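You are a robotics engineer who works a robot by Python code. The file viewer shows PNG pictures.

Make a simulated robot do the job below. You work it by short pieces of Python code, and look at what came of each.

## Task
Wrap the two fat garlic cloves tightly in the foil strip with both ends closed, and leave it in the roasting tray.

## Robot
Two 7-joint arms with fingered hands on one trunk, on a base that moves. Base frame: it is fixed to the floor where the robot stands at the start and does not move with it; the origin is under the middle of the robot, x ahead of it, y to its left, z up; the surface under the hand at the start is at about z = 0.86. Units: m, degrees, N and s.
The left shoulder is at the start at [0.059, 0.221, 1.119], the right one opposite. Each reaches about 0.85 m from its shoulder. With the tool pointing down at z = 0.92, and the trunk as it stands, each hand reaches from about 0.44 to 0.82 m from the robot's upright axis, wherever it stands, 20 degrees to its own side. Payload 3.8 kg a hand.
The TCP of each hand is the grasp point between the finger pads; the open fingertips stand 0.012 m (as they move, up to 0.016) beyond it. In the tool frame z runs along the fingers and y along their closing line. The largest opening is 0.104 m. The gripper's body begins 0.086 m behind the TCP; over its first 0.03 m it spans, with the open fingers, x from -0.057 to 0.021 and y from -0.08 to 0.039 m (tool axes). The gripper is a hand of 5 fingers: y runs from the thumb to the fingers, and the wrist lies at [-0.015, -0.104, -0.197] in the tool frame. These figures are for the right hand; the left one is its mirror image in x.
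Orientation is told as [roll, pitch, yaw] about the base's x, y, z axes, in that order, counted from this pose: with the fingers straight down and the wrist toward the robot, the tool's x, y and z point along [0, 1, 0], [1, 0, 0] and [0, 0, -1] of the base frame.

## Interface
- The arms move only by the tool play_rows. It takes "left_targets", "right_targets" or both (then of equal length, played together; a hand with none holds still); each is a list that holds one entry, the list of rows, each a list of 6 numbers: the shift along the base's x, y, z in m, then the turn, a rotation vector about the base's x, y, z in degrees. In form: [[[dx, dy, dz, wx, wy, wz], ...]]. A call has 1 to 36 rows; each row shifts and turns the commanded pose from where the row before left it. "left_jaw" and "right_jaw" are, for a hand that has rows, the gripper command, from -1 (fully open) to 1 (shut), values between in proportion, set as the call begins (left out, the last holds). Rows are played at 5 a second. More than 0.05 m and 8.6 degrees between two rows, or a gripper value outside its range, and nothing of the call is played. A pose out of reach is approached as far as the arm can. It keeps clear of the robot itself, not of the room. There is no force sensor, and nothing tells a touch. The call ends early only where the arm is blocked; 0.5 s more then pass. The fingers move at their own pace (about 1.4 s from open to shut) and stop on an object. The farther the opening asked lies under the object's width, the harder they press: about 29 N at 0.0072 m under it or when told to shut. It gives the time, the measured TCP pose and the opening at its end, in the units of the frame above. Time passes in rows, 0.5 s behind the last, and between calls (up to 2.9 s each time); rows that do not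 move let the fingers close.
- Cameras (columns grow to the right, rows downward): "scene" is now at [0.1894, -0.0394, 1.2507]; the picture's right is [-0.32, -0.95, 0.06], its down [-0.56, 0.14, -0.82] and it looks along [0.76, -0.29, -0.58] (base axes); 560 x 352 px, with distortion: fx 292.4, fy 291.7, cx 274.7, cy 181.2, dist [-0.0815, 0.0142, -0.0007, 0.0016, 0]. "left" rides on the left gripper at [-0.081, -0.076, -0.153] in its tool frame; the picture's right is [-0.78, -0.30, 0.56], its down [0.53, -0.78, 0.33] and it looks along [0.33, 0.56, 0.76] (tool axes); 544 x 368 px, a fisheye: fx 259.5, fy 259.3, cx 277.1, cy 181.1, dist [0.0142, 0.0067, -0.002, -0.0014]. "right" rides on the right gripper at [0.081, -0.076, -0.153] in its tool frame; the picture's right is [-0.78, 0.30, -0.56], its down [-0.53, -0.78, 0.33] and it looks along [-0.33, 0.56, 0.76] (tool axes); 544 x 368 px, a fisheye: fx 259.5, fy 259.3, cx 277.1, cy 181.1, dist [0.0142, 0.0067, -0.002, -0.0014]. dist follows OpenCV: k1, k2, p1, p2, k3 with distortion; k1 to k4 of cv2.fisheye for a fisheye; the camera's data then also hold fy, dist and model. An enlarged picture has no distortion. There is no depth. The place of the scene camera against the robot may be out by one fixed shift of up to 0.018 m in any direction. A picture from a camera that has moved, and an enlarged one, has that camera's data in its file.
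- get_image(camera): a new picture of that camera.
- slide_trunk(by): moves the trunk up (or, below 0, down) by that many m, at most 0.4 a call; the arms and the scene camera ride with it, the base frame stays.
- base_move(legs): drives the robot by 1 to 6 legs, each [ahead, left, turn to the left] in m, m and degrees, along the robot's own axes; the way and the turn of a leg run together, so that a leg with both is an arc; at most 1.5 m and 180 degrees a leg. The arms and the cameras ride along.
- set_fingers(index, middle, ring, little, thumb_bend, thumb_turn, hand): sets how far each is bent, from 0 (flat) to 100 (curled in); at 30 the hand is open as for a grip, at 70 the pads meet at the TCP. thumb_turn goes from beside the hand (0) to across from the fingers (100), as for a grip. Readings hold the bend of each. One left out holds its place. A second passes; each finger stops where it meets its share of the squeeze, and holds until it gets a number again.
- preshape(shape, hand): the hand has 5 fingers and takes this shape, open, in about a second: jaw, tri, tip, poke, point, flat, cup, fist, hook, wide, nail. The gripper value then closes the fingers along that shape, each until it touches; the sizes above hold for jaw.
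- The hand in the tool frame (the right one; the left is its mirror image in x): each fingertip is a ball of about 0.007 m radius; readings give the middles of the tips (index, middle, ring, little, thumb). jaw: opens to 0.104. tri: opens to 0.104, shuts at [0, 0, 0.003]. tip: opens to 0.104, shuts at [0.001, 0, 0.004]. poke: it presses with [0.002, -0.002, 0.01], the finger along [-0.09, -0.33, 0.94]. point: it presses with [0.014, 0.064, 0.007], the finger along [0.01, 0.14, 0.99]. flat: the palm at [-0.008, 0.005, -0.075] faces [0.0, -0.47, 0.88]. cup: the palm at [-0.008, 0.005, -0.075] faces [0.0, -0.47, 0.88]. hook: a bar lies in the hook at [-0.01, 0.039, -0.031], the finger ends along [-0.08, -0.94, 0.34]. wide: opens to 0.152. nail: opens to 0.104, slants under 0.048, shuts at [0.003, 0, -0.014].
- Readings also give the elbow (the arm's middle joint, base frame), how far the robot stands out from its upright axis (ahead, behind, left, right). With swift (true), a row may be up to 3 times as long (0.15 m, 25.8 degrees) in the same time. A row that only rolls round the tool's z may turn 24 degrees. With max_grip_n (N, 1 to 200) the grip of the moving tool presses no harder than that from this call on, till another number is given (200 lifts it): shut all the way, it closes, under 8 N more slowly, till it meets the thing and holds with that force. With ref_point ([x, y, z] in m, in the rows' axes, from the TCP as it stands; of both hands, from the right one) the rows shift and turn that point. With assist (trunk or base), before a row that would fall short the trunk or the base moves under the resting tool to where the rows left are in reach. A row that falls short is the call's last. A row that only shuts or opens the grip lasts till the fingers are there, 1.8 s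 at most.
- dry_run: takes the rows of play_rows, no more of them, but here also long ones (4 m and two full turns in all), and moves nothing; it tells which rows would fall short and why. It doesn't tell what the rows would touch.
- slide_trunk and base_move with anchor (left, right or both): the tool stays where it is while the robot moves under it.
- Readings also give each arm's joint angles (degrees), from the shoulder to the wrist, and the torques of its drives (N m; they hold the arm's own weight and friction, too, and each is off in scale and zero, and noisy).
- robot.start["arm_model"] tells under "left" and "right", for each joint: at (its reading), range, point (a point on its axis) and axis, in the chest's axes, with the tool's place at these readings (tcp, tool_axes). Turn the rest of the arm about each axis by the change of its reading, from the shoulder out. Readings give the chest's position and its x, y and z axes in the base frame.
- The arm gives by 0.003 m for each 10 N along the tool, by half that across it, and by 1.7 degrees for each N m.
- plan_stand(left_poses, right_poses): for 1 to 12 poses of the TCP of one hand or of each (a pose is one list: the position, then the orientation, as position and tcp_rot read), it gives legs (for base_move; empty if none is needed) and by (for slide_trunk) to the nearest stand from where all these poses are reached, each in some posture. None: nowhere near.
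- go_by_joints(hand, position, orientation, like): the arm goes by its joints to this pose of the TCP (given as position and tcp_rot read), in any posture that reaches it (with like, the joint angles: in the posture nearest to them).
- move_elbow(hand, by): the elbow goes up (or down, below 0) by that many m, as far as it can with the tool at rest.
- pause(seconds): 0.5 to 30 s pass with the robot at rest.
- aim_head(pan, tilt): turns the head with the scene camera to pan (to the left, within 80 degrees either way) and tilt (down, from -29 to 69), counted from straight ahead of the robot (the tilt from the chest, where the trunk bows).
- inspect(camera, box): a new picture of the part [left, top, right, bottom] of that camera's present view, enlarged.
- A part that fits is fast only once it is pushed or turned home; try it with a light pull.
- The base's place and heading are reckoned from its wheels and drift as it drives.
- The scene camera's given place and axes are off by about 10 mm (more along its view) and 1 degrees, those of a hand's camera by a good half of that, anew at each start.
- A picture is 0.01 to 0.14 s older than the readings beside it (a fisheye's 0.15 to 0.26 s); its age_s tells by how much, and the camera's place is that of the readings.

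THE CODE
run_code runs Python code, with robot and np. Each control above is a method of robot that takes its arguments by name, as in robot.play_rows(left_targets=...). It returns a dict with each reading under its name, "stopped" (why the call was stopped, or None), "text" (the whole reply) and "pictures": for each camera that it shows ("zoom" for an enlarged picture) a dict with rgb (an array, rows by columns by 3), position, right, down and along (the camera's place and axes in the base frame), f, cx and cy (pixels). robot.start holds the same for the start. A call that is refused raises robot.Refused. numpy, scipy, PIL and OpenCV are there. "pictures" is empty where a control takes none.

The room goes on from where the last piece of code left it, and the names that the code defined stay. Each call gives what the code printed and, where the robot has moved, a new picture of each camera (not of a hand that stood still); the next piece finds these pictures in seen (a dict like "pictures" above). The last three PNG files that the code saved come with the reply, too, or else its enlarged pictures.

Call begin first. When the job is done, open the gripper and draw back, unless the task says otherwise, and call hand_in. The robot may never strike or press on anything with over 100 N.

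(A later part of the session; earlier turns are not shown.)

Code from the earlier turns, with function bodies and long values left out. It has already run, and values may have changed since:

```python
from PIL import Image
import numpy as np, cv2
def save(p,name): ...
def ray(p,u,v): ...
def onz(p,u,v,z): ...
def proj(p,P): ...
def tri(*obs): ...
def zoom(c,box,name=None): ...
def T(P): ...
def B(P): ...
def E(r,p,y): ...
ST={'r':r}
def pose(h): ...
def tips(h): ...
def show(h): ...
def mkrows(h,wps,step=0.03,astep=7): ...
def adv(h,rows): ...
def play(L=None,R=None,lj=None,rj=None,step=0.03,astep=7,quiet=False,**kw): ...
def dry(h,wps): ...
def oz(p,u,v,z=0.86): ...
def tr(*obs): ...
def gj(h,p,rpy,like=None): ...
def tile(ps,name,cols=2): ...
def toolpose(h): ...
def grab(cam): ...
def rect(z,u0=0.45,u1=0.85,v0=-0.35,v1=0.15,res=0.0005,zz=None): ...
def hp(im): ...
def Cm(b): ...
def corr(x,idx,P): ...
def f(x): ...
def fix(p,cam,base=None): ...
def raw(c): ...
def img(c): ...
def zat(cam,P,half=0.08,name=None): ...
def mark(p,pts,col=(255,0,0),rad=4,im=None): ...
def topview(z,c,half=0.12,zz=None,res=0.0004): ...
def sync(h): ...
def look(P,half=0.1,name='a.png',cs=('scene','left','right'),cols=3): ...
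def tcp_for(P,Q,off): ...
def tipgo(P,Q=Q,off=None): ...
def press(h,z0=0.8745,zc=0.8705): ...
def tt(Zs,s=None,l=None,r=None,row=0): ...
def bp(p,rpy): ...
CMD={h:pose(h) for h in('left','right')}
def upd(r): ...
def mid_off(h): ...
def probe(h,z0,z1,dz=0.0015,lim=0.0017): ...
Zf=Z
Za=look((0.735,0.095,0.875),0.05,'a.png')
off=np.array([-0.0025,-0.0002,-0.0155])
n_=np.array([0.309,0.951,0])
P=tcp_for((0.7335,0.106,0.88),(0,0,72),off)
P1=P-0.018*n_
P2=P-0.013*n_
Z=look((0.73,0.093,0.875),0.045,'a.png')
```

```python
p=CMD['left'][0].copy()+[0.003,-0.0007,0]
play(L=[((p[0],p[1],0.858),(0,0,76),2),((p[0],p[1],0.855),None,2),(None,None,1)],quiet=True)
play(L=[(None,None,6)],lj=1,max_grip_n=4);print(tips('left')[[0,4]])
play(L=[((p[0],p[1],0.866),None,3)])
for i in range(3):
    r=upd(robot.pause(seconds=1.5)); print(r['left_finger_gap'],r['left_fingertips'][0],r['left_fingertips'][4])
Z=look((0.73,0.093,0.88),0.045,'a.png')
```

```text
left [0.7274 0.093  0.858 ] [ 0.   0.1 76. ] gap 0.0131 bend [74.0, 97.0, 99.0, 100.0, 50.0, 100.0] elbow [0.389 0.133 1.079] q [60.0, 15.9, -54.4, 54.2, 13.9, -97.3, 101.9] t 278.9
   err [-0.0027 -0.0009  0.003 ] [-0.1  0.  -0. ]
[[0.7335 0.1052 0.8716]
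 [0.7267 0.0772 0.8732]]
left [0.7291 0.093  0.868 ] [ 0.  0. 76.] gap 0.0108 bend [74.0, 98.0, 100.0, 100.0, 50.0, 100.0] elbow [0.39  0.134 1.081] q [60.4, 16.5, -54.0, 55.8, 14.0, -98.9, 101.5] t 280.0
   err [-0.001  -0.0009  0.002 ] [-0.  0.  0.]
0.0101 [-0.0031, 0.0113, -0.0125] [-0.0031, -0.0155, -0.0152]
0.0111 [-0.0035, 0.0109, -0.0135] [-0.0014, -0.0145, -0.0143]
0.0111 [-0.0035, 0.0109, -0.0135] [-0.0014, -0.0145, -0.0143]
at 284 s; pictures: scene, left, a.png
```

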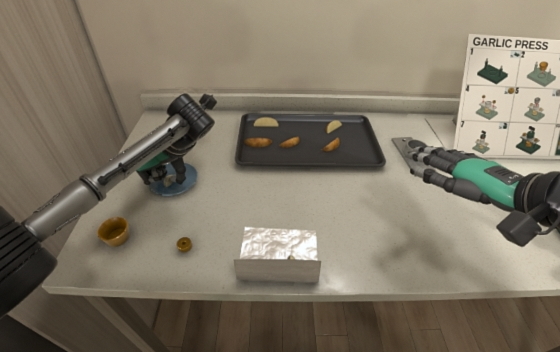

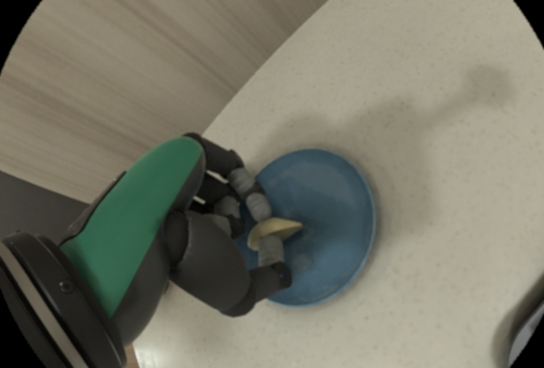

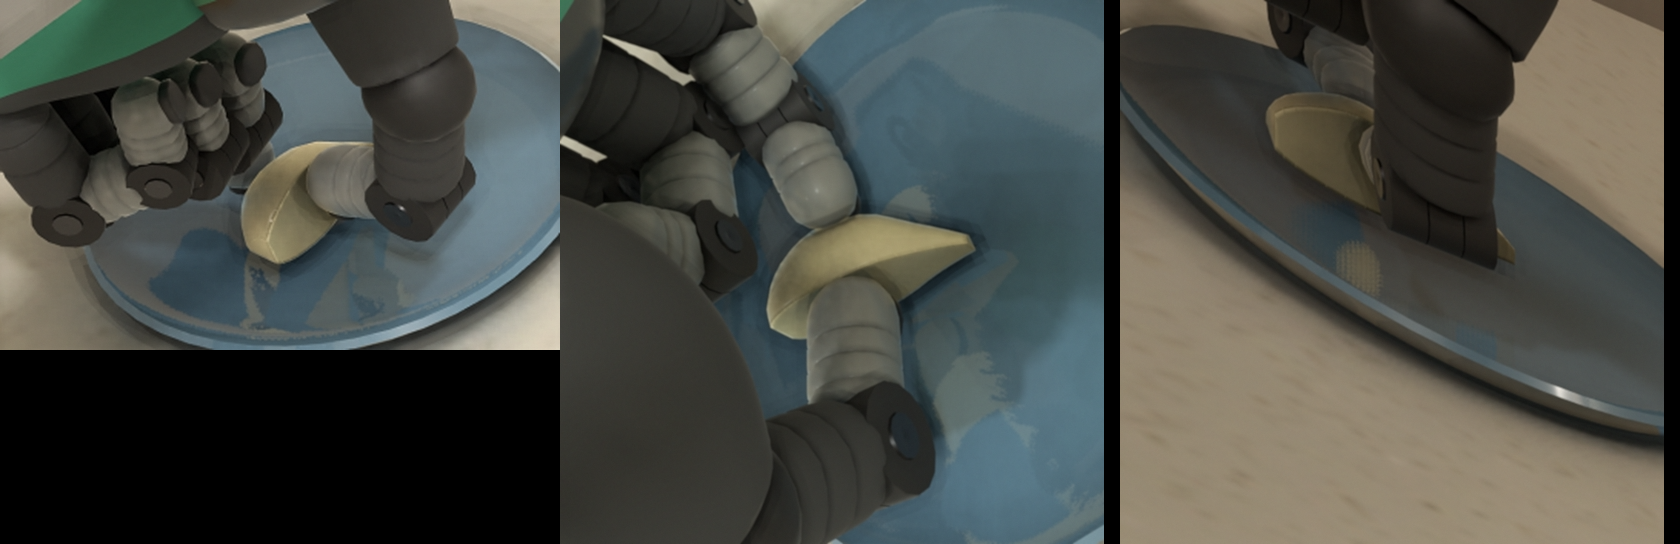

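```python
wps=[((p[0],p[1],0.885),None,2),((0.70,-0.0,0.882),(0,0,10)),((0.66,-0.09,0.874),(0,0,-60)),((0.61,-0.124,0.870),(0,0,-90)),((0.5405,-0.124,0.866),(0,0,-90),5),((0.5405,-0.124,0.858),None,3),(None,None,1)]
d=dry('left',wps)
if 'every row' in d['text']:
    play(L=wps,astep=8)
    print(tips('left')[[0,4]])
    if ST['r']['left_finger_gap']>0.006:
        play(L=[(None,None,4)],lj=0.5)
        play(L=[((0.542,-0.124,0.89),None,4),((0.60,-0.13,0.93),None),((0.67,-0.13,0.94),(0,0,-60))])
    Z=look((0.54,-0.16,0.87),0.08,'a.png')
    Image.fromarray(topview(Z['left'],(0.55,-0.155),0.085,0.863,0.0003)).save('c.png')
```

```text
every row is in reach
left fingertips at the last pose, as now bent (base frame): [[0.445, -0.328, 0.873], [0.46, -0.319, 0.914], [0.477, -0.322, 0.922], [0.489, -0.326, 0.927], [0.455, -0.304, 0.874]]
left [ 0.5381 -0.1245  0.8597] [ -0.1  -0.1 -90. ] gap 0.0106 bend [74.0, 98.0, 100.0, 100.0, 50.0, 100.0] elbow [0.337 0.23  1.073] q [53.8, 37.3, -67.9, 97.2, 83.4, -60.7, -43.2] t 291.1
   err [-0.0024 -0.0005  0.0017] [-0.1  0.1 -0. ]
[[ 0.5346 -0.1354  0.8732]
 [ 0.5367 -0.11    0.874 ]]
left [ 0.5383 -0.1245  0.8599] [ -0.1  -0.1 -90. ] gap 0.0262 bend [71.0, 93.0, 95.0, 96.0, 50.0, 100.0] elbow [0.336 0.231 1.077] q [53.8, 37.4, -67.9, 97.2, 83.4, -60.7, -43.2] t 293.0
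   err [-0.0022 -0.0005  0.0019] [-0.1  0.1 -0. ]
left [ 0.6664 -0.1315  0.9413] [  0.2  -0.2 -59.9] gap 0.0262 bend [71.0, 93.0, 95.0, 96.0, 50.0, 100.0] elbow [0.387 0.187 1.111] q [66.6, 28.5, -65.5, 82.7, 73.7, -60.5, -14.6] t 295.9
   err [-0.0036 -0.0015  0.0013] [-0.1 -0.3  0.1]
at 296 s; pictures: scene, left, a.png, c.png
```

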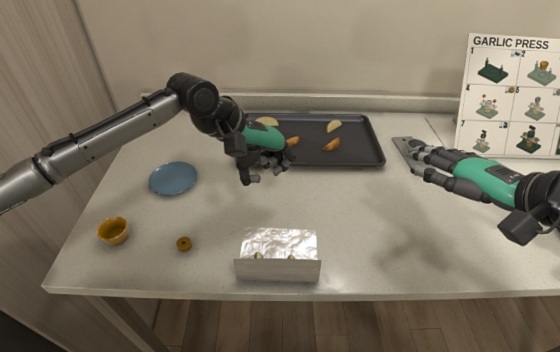

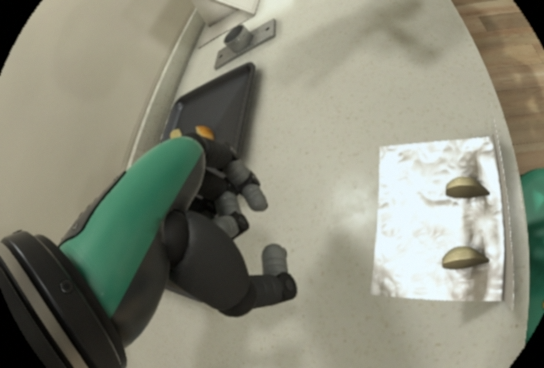

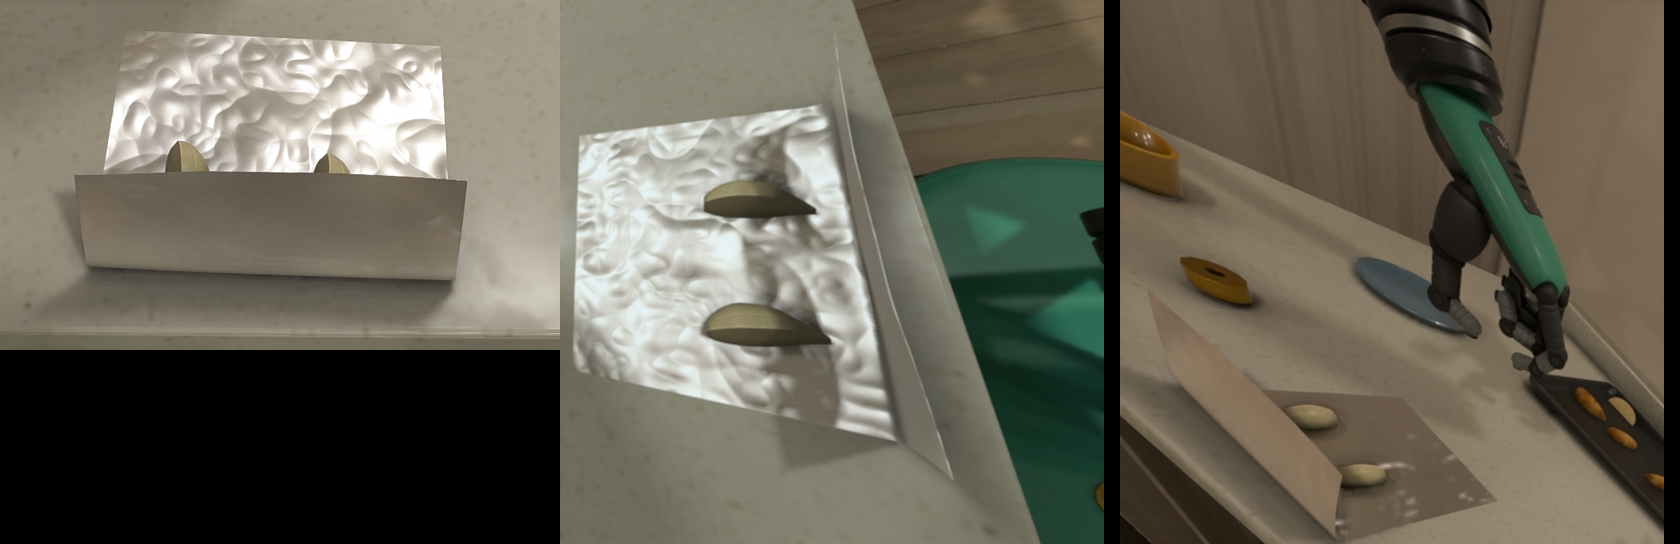

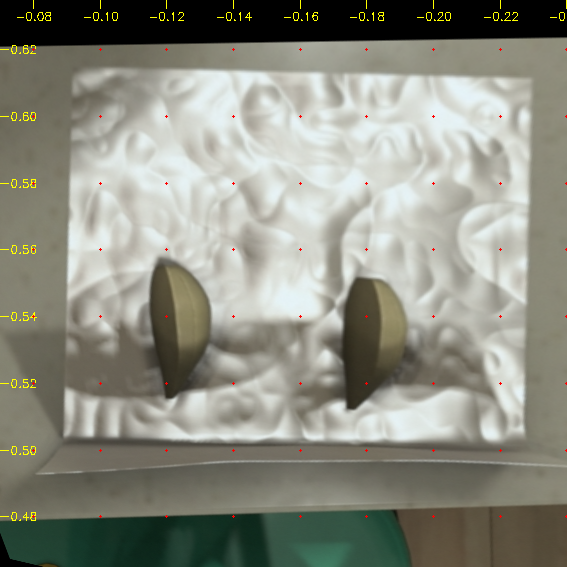

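```python
upd(robot.preshape(shape='tip',hand='left'))
play(L=[((0.60,-0.155,0.93),(0,0,-90)),((0.5385,-0.156,0.91),None),((0.5385,-0.156,0.875),None,5),(None,None,1)],lj=-0.9,max_grip_n=2)
print(tips('left')[[0,4]])
play(L=[((0.5385,-0.158,0.875),None,3)],lj=-0.4,quiet=True)
play(L=[((0.5375,-0.159,0.875),None,3)],lj=0.0,quiet=True)
play(L=[((0.535,-0.159,0.875),None,4)],lj=0.42)
print(tips('left')[[0,4]])
play(L=[(None,None,3)],lj=0.1,quiet=True)
play(L=[((0.54,-0.159,0.905),None,4),((0.60,-0.15,0.93),None),((0.67,-0.13,0.94),(0,0,-60)),(None,None,2)])
Z=look((0.54,-0.16,0.87),0.08,'a.png')
Image.fromarray(topview(Z['left'],(0.55,-0.155),0.085,0.863,0.0003)).save('c.png')
```

```text
left [ 0.5361 -0.1559  0.8752] [  0.1  -0.1 -90. ] gap 0.0926 bend [33.0, 93.0, 95.0, 96.0, 33.0, 97.0] elbow [0.352 0.211 1.076] q [56.4, 33.4, -69.0, 97.4, 81.2, -61.5, -38.0] t 299.8
   err [-0.0024  0.0001  0.0002] [-0.1 -0.1  0. ]
[[ 0.5366 -0.212   0.8718]
 [ 0.5365 -0.0987  0.8725]]
left [ 0.5311 -0.1592  0.8761] [  0.1  -0.1 -90. ] gap 0.0305 bend [58.0, 93.0, 95.0, 96.0, 58.0, 100.0] elbow [0.348 0.209 1.075] q [56.2, 33.4, -69.2, 98.3, 80.6, -61.3, -37.1] t 305.4
   err [-0.0039 -0.0002  0.0011] [-0.1 -0.1  0. ]
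[[ 0.5315 -0.1806  0.8728]
 [ 0.5306 -0.1368  0.8734]]
left [ 0.6678 -0.1305  0.9416] [  0.1  -0.5 -59.7] gap 0.0461 bend [52.0, 93.0, 95.0, 96.0, 52.0, 100.0] elbow [0.387 0.191 1.114] q [67.0, 28.8, -66.3, 82.7, 74.2, -59.8, -14.4] t 309.5
   err [-0.0022 -0.0005  0.0016] [-0.4 -0.3  0.3]
at 310 s; pictures: scene, left, a.png, c.png
```

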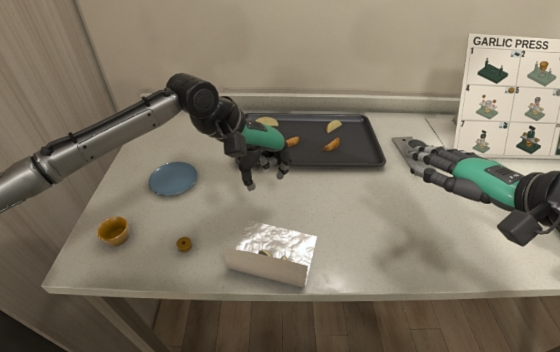

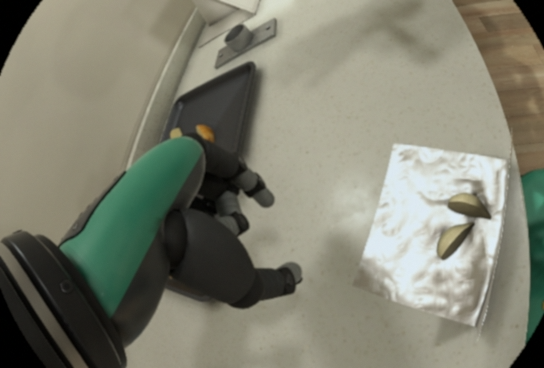

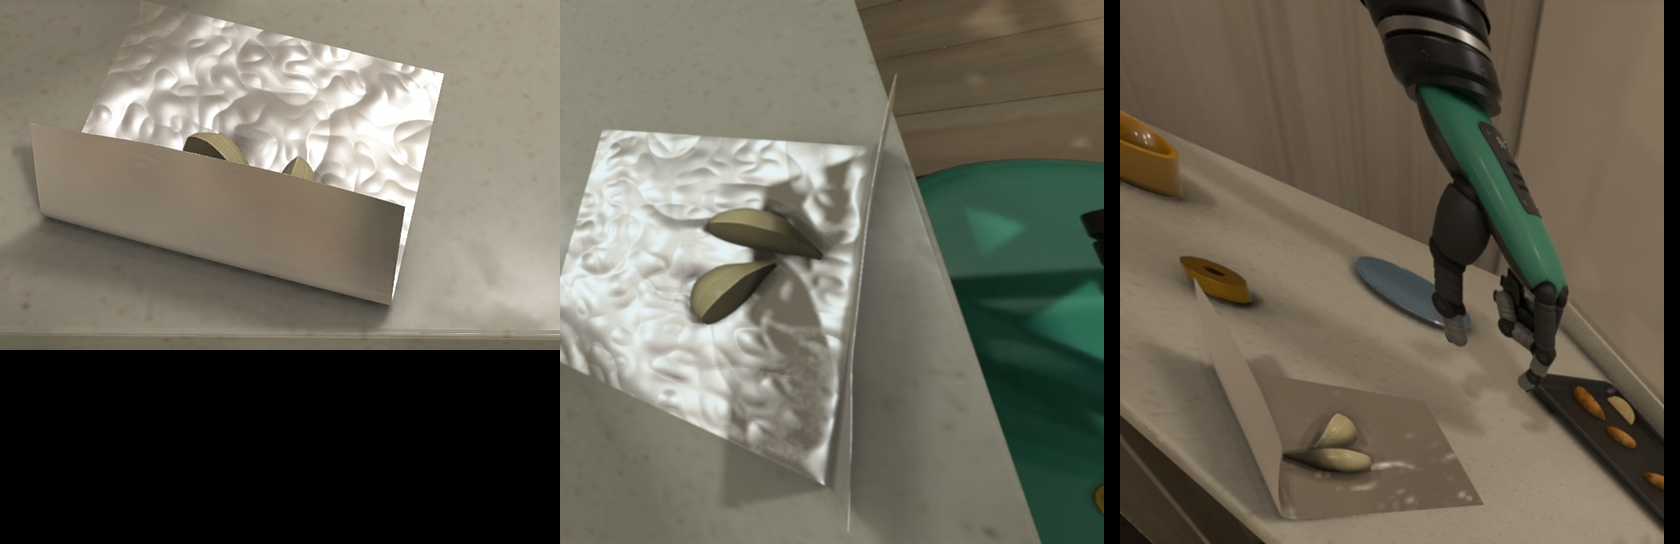

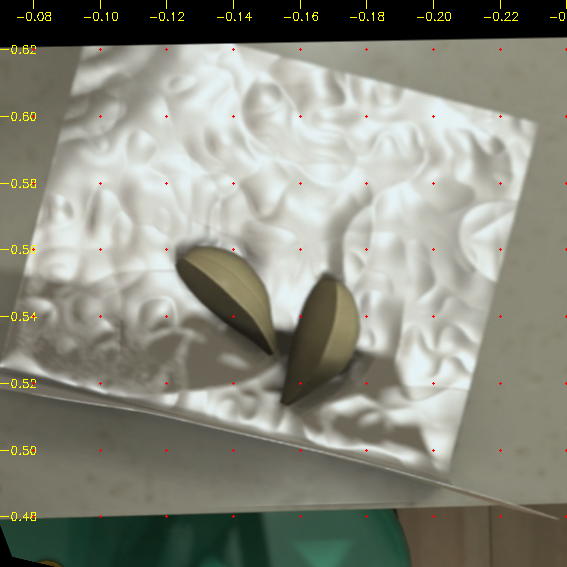

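```python
play(L=[((0.66,-0.05,0.97),(0,0,-60))],quiet=True)
r=upd(robot.base_move(legs=[[-0.07,0,0]])); print(r['robot x, y, heading'])
upd(robot.pause(seconds=1.0)); CMD={h:pose(h) for h in('left','right')}; show('left');show('right')
play(L=[((0.66,-0.10,0.96),(0,0,-60)),(None,None,3)])
Z=look((0.54,-0.15,0.87),0.09,'a.png')
Image.fromarray(topview(Z['left'],(0.55,-0.15),0.09,0.863,0.0003)).save('c.png')
Qp=E(0,0,77)*E(0,-22,0)
dry('right',[tipgo((0.595,-0.22,0.93),Qp),tipgo((0.595,-0.19,0.868),Qp)])
```

```text
[-0.0187, -0.1545, -21.9]
left [ 0.5876 -0.0494  0.9713] [  0.   -0.3 -59.7] gap 0.0462 bend [52.0, 93.0, 95.0, 96.0, 52.0, 100.0] elbow [0.29  0.244 1.126] q [65.8, 40.8, -60.9, 89.9, 81.0, -63.9, -20.0] t 313.2
right [ 0.508  -0.4216  0.9706] [ -0.1 -15.2  19.7] gap 0.0959 bend [0.0, 0.0, 0.0, 0.0, 70.0, 0.0] elbow [ 0.107 -0.665  1.219] q [80.8, 90.1, -94.0, 127.2, 48.1, -29.7, 40.0] t 313.2
left [ 0.6601 -0.1015  0.9587] [  0.1   0.2 -59.9] gap 0.0462 bend [52.0, 93.0, 95.0, 96.0, 52.0, 100.0] elbow [0.336 0.157 1.133] q [71.7, 22.0, -62.3, 63.4, 79.8, -63.6, -28.6] t 314.5
   err [ 0.0001 -0.0015 -0.0013] [0.2 0.  0.1]
every row is in reach
right fingertips at the last pose, as now bent (base frame): [[0.455, -0.398, 0.87], [0.479, -0.401, 0.869], [0.492, -0.423, 0.869], [0.496, -0.455, 0.872], [0.406, -0.419, 0.875]]
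at 315 s; pictures: scene, right, left, a.png, c.png
```

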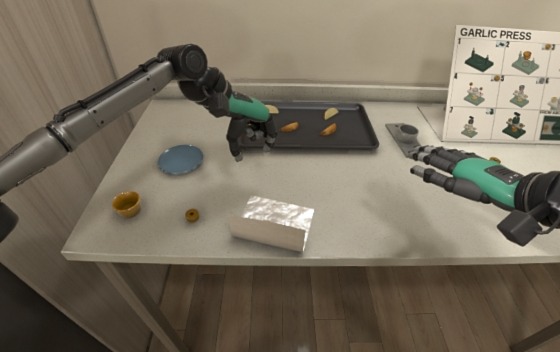

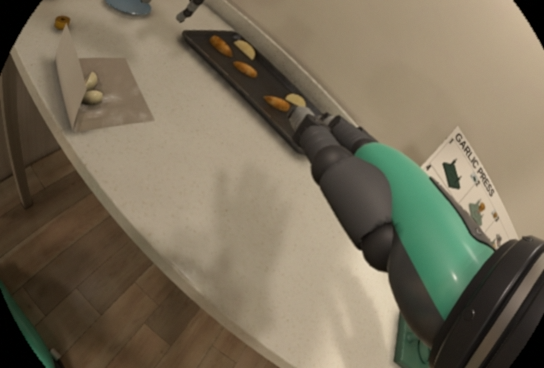

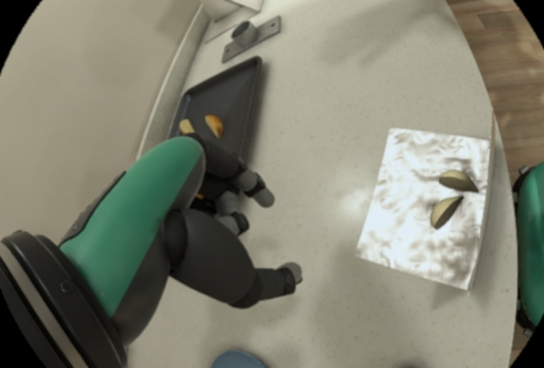

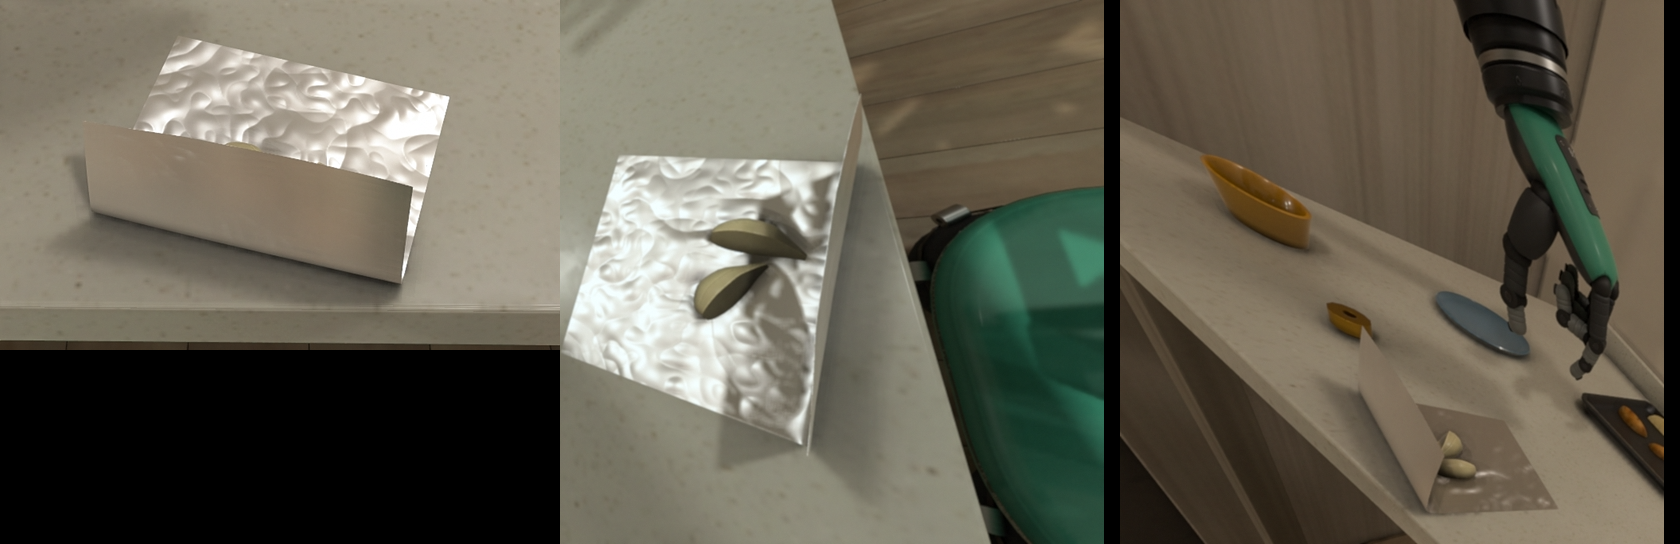

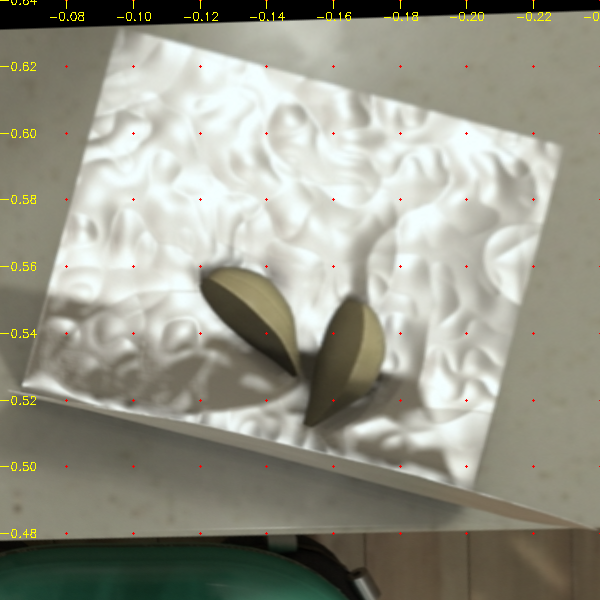

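```python
play(L=[((0.68,-0.02,0.98),(0,0,-60))],quiet=True)
Qp=E(0,0,75.5)*E(0,-22,0)
play(R=[tipgo((0.60,-0.30,0.95),Qp),tipgo((0.589,-0.198,0.89),Qp),tipgo((0.589,-0.198,0.875),Qp)+(3,),(None,None,2)])
print(tips('right'))
z=CMD['right'][0][2]
probe('right',z-0.003,z-0.009,lim=0.004)
Z=look((0.56,-0.18,0.87),0.09,'a.png')
```

```text
right [ 0.5568 -0.2823  0.8171] [  0.2 -22.1  75.5] gap 0.0959 bend [0.0, 0.0, 0.0, 0.0, 70.0, 0.0] elbow [ 0.254 -0.567  1.102] q [57.9, 47.9, -81.1, 73.5, 141.0, -42.6, -92.3] t 319.4
   err [0.0001 0.0011 0.0007] [0.1 0.2 0.1]
[[ 0.5667 -0.2021  0.8769]
 [ 0.5892 -0.197   0.8758]
 [ 0.609  -0.212   0.8757]
 [ 0.6244 -0.241   0.8786]
 [ 0.5265 -0.2396  0.8816]]
0.8134 [0.0008 0.0009 0.0004] [0.8735 0.8724 0.8723 0.8752 0.8782] [10.96, 3.5, 6.69, 2.94, 0.89, -0.06, 0.01]
0.8119 [0.0014 0.0005 0.0003] [0.8719 0.8708 0.8707 0.8736 0.8766] [11.16, 3.43, 6.61, 3.11, 0.9, -0.1, 0.03]
0.8104 [ 0.0018 -0.0003  0.    ] [0.8701 0.869  0.8689 0.8718 0.8748] [11.17, 3.43, 6.58, 2.84, 0.92, -0.08, 0.02]
0.8089 [ 0.0005  0.0009 -0.0006] [0.868  0.8669 0.8668 0.8697 0.8727] [11.14, 3.39, 6.61, 2.71, 0.89, -0.09, 0.08]
0.8074 [0.0012 0.0009 0.0011] [0.8683 0.8683 0.8671 0.87   0.873 ] [10.76, 3.73, 6.28, 2.9, 0.88, -0.15, 0.02]
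at 323 s; pictures: scene, right, left, a.png
```

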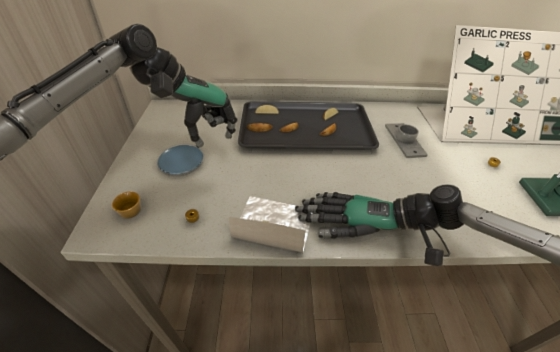

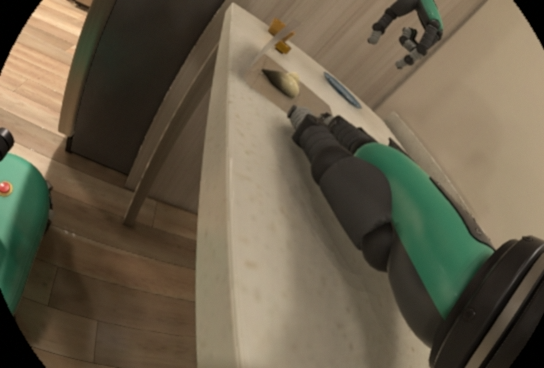

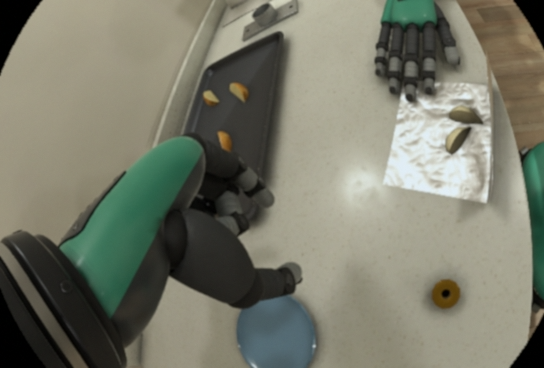

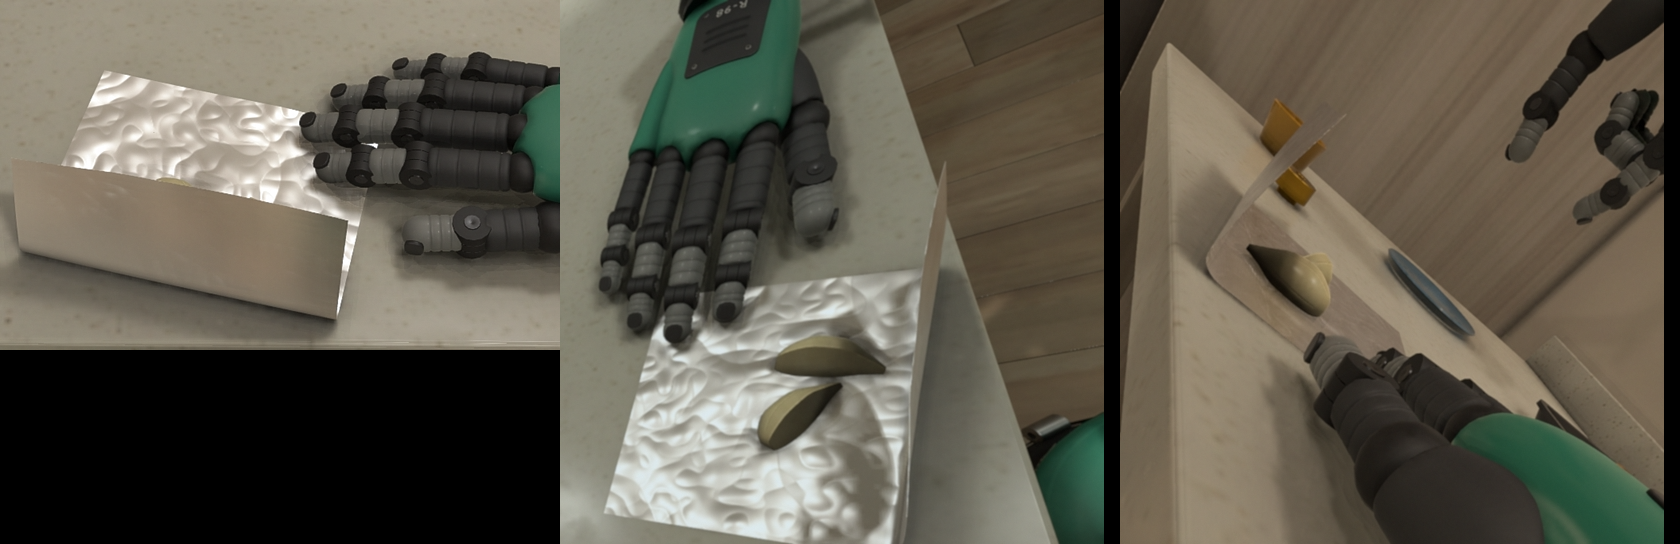

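```python
def rigid(h,c0,c1,ang,n):
    p,R=CMD[h];w=[]
    c0=np.array([c0[0],c0[1],0]);c1=np.array([c1[0],c1[1],0])
    for t in np.linspace(0,1,n+1)[1:]:
        Rz=E(0,0,ang*t); w.append((c0+(c1-c0)*t+Rz.apply(p-c0),Rz*R,1))
    return w
p=CMD['right'][0]
play(R=[(p-[0,0,0.002],None,2)],quiet=True)
play(R=rigid('right',(0.534,-0.141),(0.535,-0.150),14.5,8))
print(tips('right'))
play(L=[((0.66,-0.08,0.96),(0,0,-65)),(None,None,3)],quiet=True)
Z=look((0.54,-0.15,0.87),0.09,'a.png')
Image.fromarray(topview(Z['left'],(0.55,-0.15),0.09,0.863,0.0003)).save('c.png')
```

```text
right [ 0.5935 -0.2818  0.8072] [  0.1 -22.3  89.9] gap 0.0002 bend [0.0, 0.0, 0.0, 0.0, 70.0, 0.0] elbow [ 0.308 -0.476  1.09 ] q [62.7, 27.7, -78.5, 37.6, 140.2, -69.7, -106.2] t 325.8
   err [0.0009 0.0005 0.0018] [ 0.3  0.1 -0.1]
[[ 0.5832 -0.2018  0.8667]
 [ 0.6043 -0.1917  0.865 ]
 [ 0.6276 -0.1998  0.8668]
 [ 0.6487 -0.2251  0.8689]
 [ 0.5534 -0.2481  0.8718]]
at 327 s; pictures: scene, right, left, a.png, c.png
```

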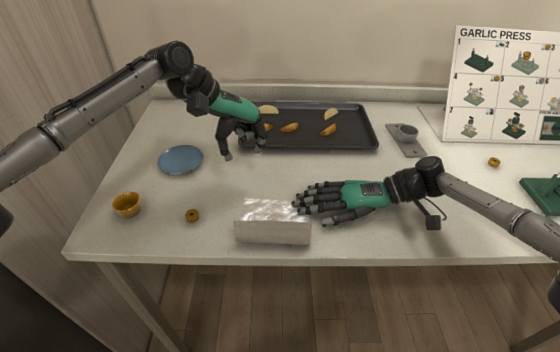

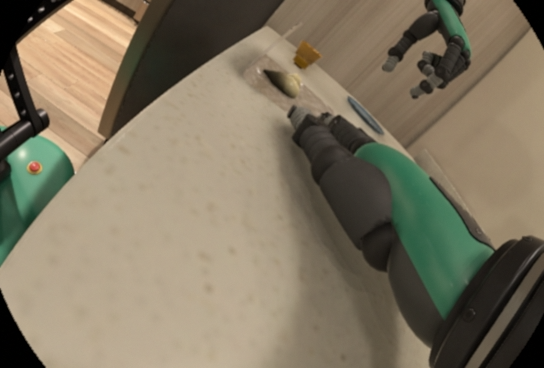

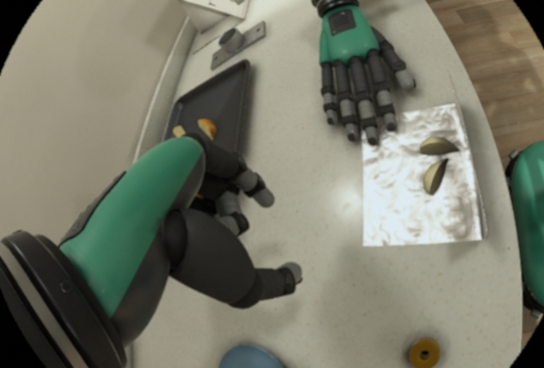

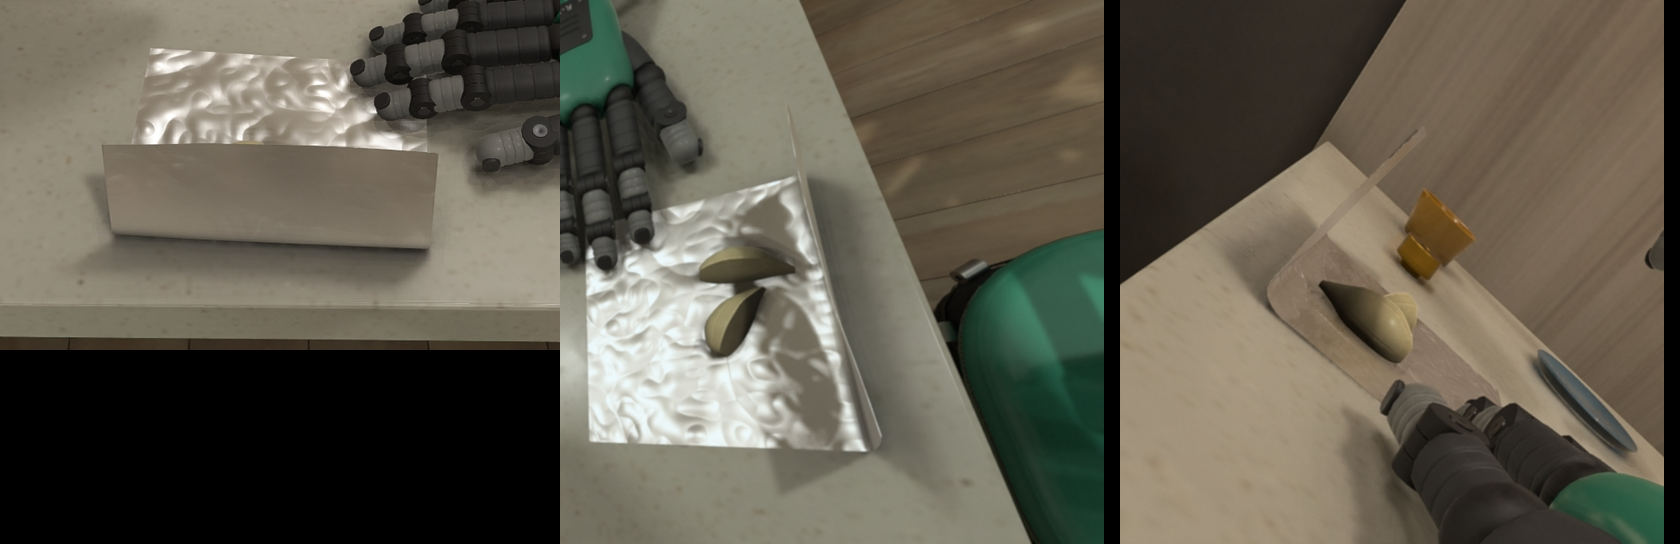

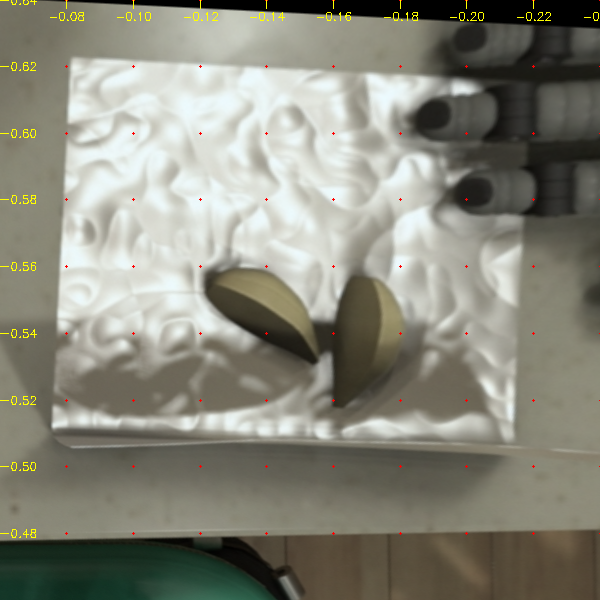

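```python
def viewfoil(c=(0.54,-0.15),back=True):
    p=CMD['left'][0]
    play(L=[((p[0]+0.004,p[1],0.91),None,4),((0.60,-0.12,0.94),None),((0.66,-0.09,0.95),(0,0,-65)),(None,None,2)],quiet=True)
    Z=look((c[0],c[1],0.87),0.07,'a.png')
    Image.fromarray(topview(Z['left'],(c[0]+0.005,c[1]),0.08,0.863,0.0003)).save('c.png'); return Z
play(L=[((0.60,-0.12,0.94),(0,0,-92)),((0.5435,-0.150,0.91),(0,0,-92)),((0.5435,-0.150,0.8755),None,5),(None,None,1)],lj=-0.42)
print(tips('left')[[0,4]])
play(L=[((0.5435,-0.131,0.8755),None,7),(None,None,1)]);print(tips('left')[[0,4]])
play(L=[((0.5435,-0.135,0.876),None,1)],quiet=True)
Z=viewfoil()
```

```text
left [ 0.5452 -0.1509  0.8743] [ -0.3  -0.  -92.2] gap 0.0741 bend [41.0, 93.0, 95.0, 96.0, 42.0, 100.0] elbow [0.309 0.16  1.08 ] q [60.4, 23.0, -64.5, 74.8, 86.9, -67.8, -53.5] t 329.9
   err [ 0.0017 -0.0009 -0.0012] [ 0.   0.3 -0.2]
[[ 0.5435 -0.1952  0.8702]
 [ 0.5469 -0.1058  0.871 ]]
left [ 0.5442 -0.1344  0.8747] [ -0.3  -0.  -92.2] gap 0.0742 bend [41.0, 93.0, 95.0, 96.0, 42.0, 100.0] elbow [0.308 0.172 1.079] q [59.7, 25.4, -63.6, 76.0, 87.7, -68.4, -55.0] t 331.7
   err [ 0.0007 -0.0034 -0.0008] [ 0.   0.3 -0.2]
[[ 0.5425 -0.1786  0.8706]
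 [ 0.5459 -0.0893  0.8714]]
at 335 s; pictures: scene, left, a.png, c.png
```

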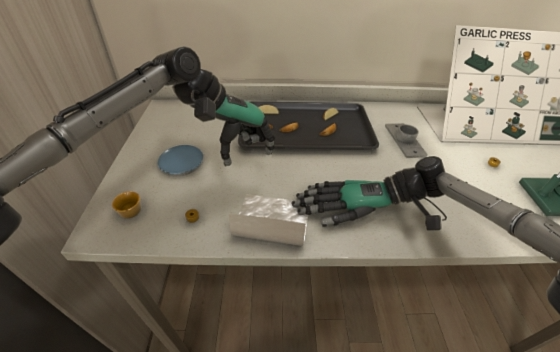

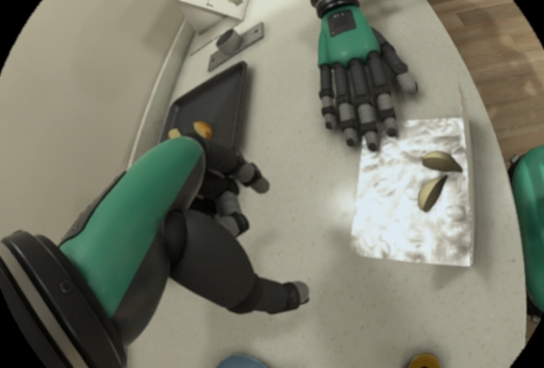

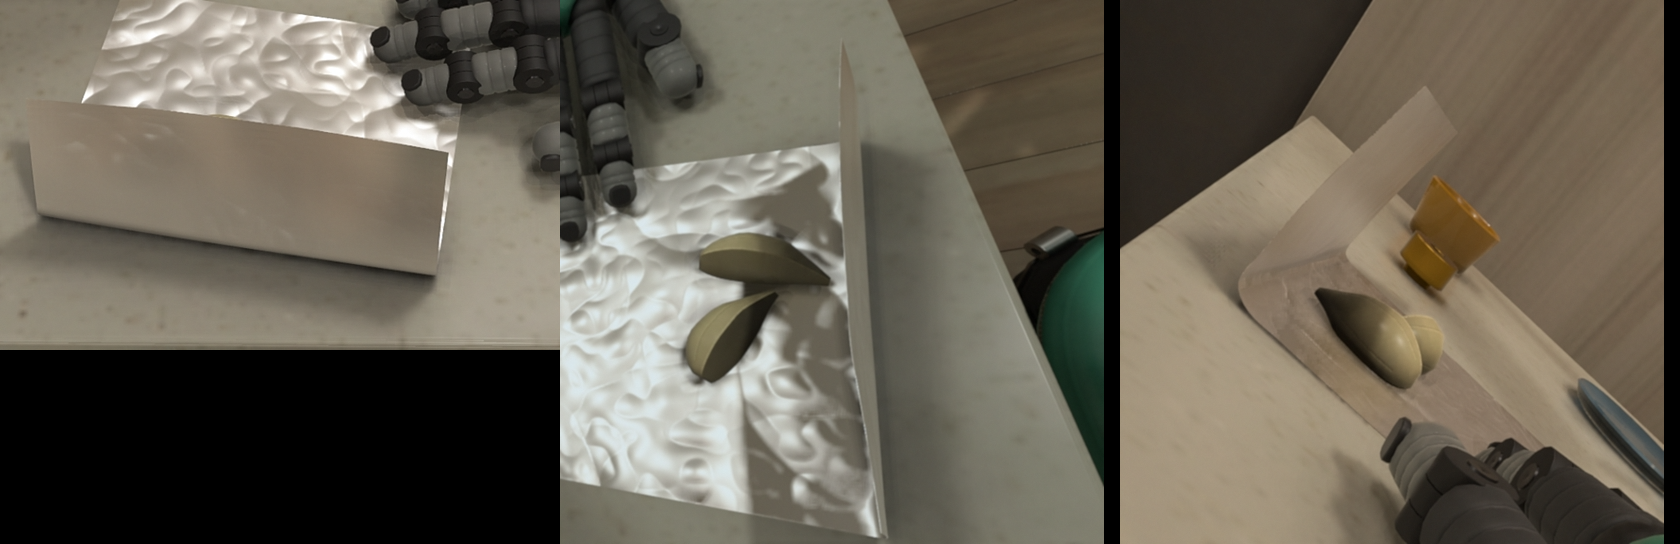

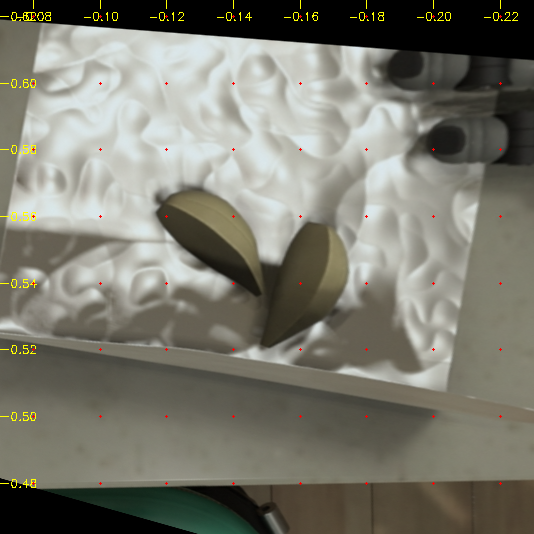

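```python
r=upd(robot.set_fingers(index=5,middle=2,hand='right')); show('right'); print(tips('right'),r['right_joint torques'])
play(L=[((0.60,-0.12,0.94),(0,0,-97)),((0.5475,-0.143,0.91),(0,0,-97)),((0.5475,-0.143,0.8755),None,5),(None,None,1)],lj=-0.42)
print(tips('left')[[0,4]])
Z1={c:zat(c,(0.54,-0.16,0.87),0.05) for c in ('left','right')}
play(L=[((0.550,-0.121,0.8755),None,8),(None,None,1)]);print(tips('left')[[0,4]])
Z2={c:zat(c,(0.54,-0.16,0.87),0.05) for c in ('left','right')}
tile([Z1['left'],Z1['right'],Z2['left'],Z2['right']],'b.png')
play(L=[((0.550,-0.125,0.876),None,1)],quiet=True)
Z=viewfoil()
```

```text
right [ 0.5927 -0.2821  0.8104] [  0.1 -23.   89.8] gap 0.0394 bend [2.0, 1.0, 0.0, 0.0, 70.0, 0.0] elbow [ 0.312 -0.481  1.09 ] q [62.7, 27.7, -78.4, 37.5, 140.5, -69.9, -106.1] t 336.5
[[ 0.5818 -0.204   0.8667]
 [ 0.6033 -0.1933  0.8671]
 [ 0.6269 -0.2009  0.871 ]
 [ 0.6479 -0.2263  0.8728]
 [ 0.5527 -0.2491  0.8754]] [10.53, 2.99, 2.77, 0.55, -0.38, 0.13, -0.2]
left [ 0.55   -0.1447  0.8722] [  0.   -0.1 -97.2] gap 0.0742 bend [41.0, 93.0, 95.0, 96.0, 42.0, 100.0] elbow [0.313 0.155 1.085] q [61.2, 21.8, -64.5, 70.8, 89.6, -70.4, -61.1] t 339.8
   err [ 0.0025 -0.0017 -0.0033] [-0.1  0.  -0.2]
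[[ 0.5444 -0.1887  0.8682]
 [ 0.5556 -0.1     0.8688]]
left [ 0.5514 -0.1235  0.875 ] [  0.1  -0.1 -97.3] gap 0.0742 bend [41.0, 93.0, 95.0, 96.0, 42.0, 100.0] elbow [0.312 0.168 1.087] q [60.7, 24.3, -63.3, 71.6, 90.5, -71.5, -62.8] t 341.9
   err [ 0.0014 -0.0025 -0.0005] [-0.1 -0.1 -0.3]
[[ 0.5458 -0.1675  0.871 ]
 [ 0.5571 -0.0788  0.8716]]
at 346 s; pictures: scene, right, b.png, a.png, c.png
```

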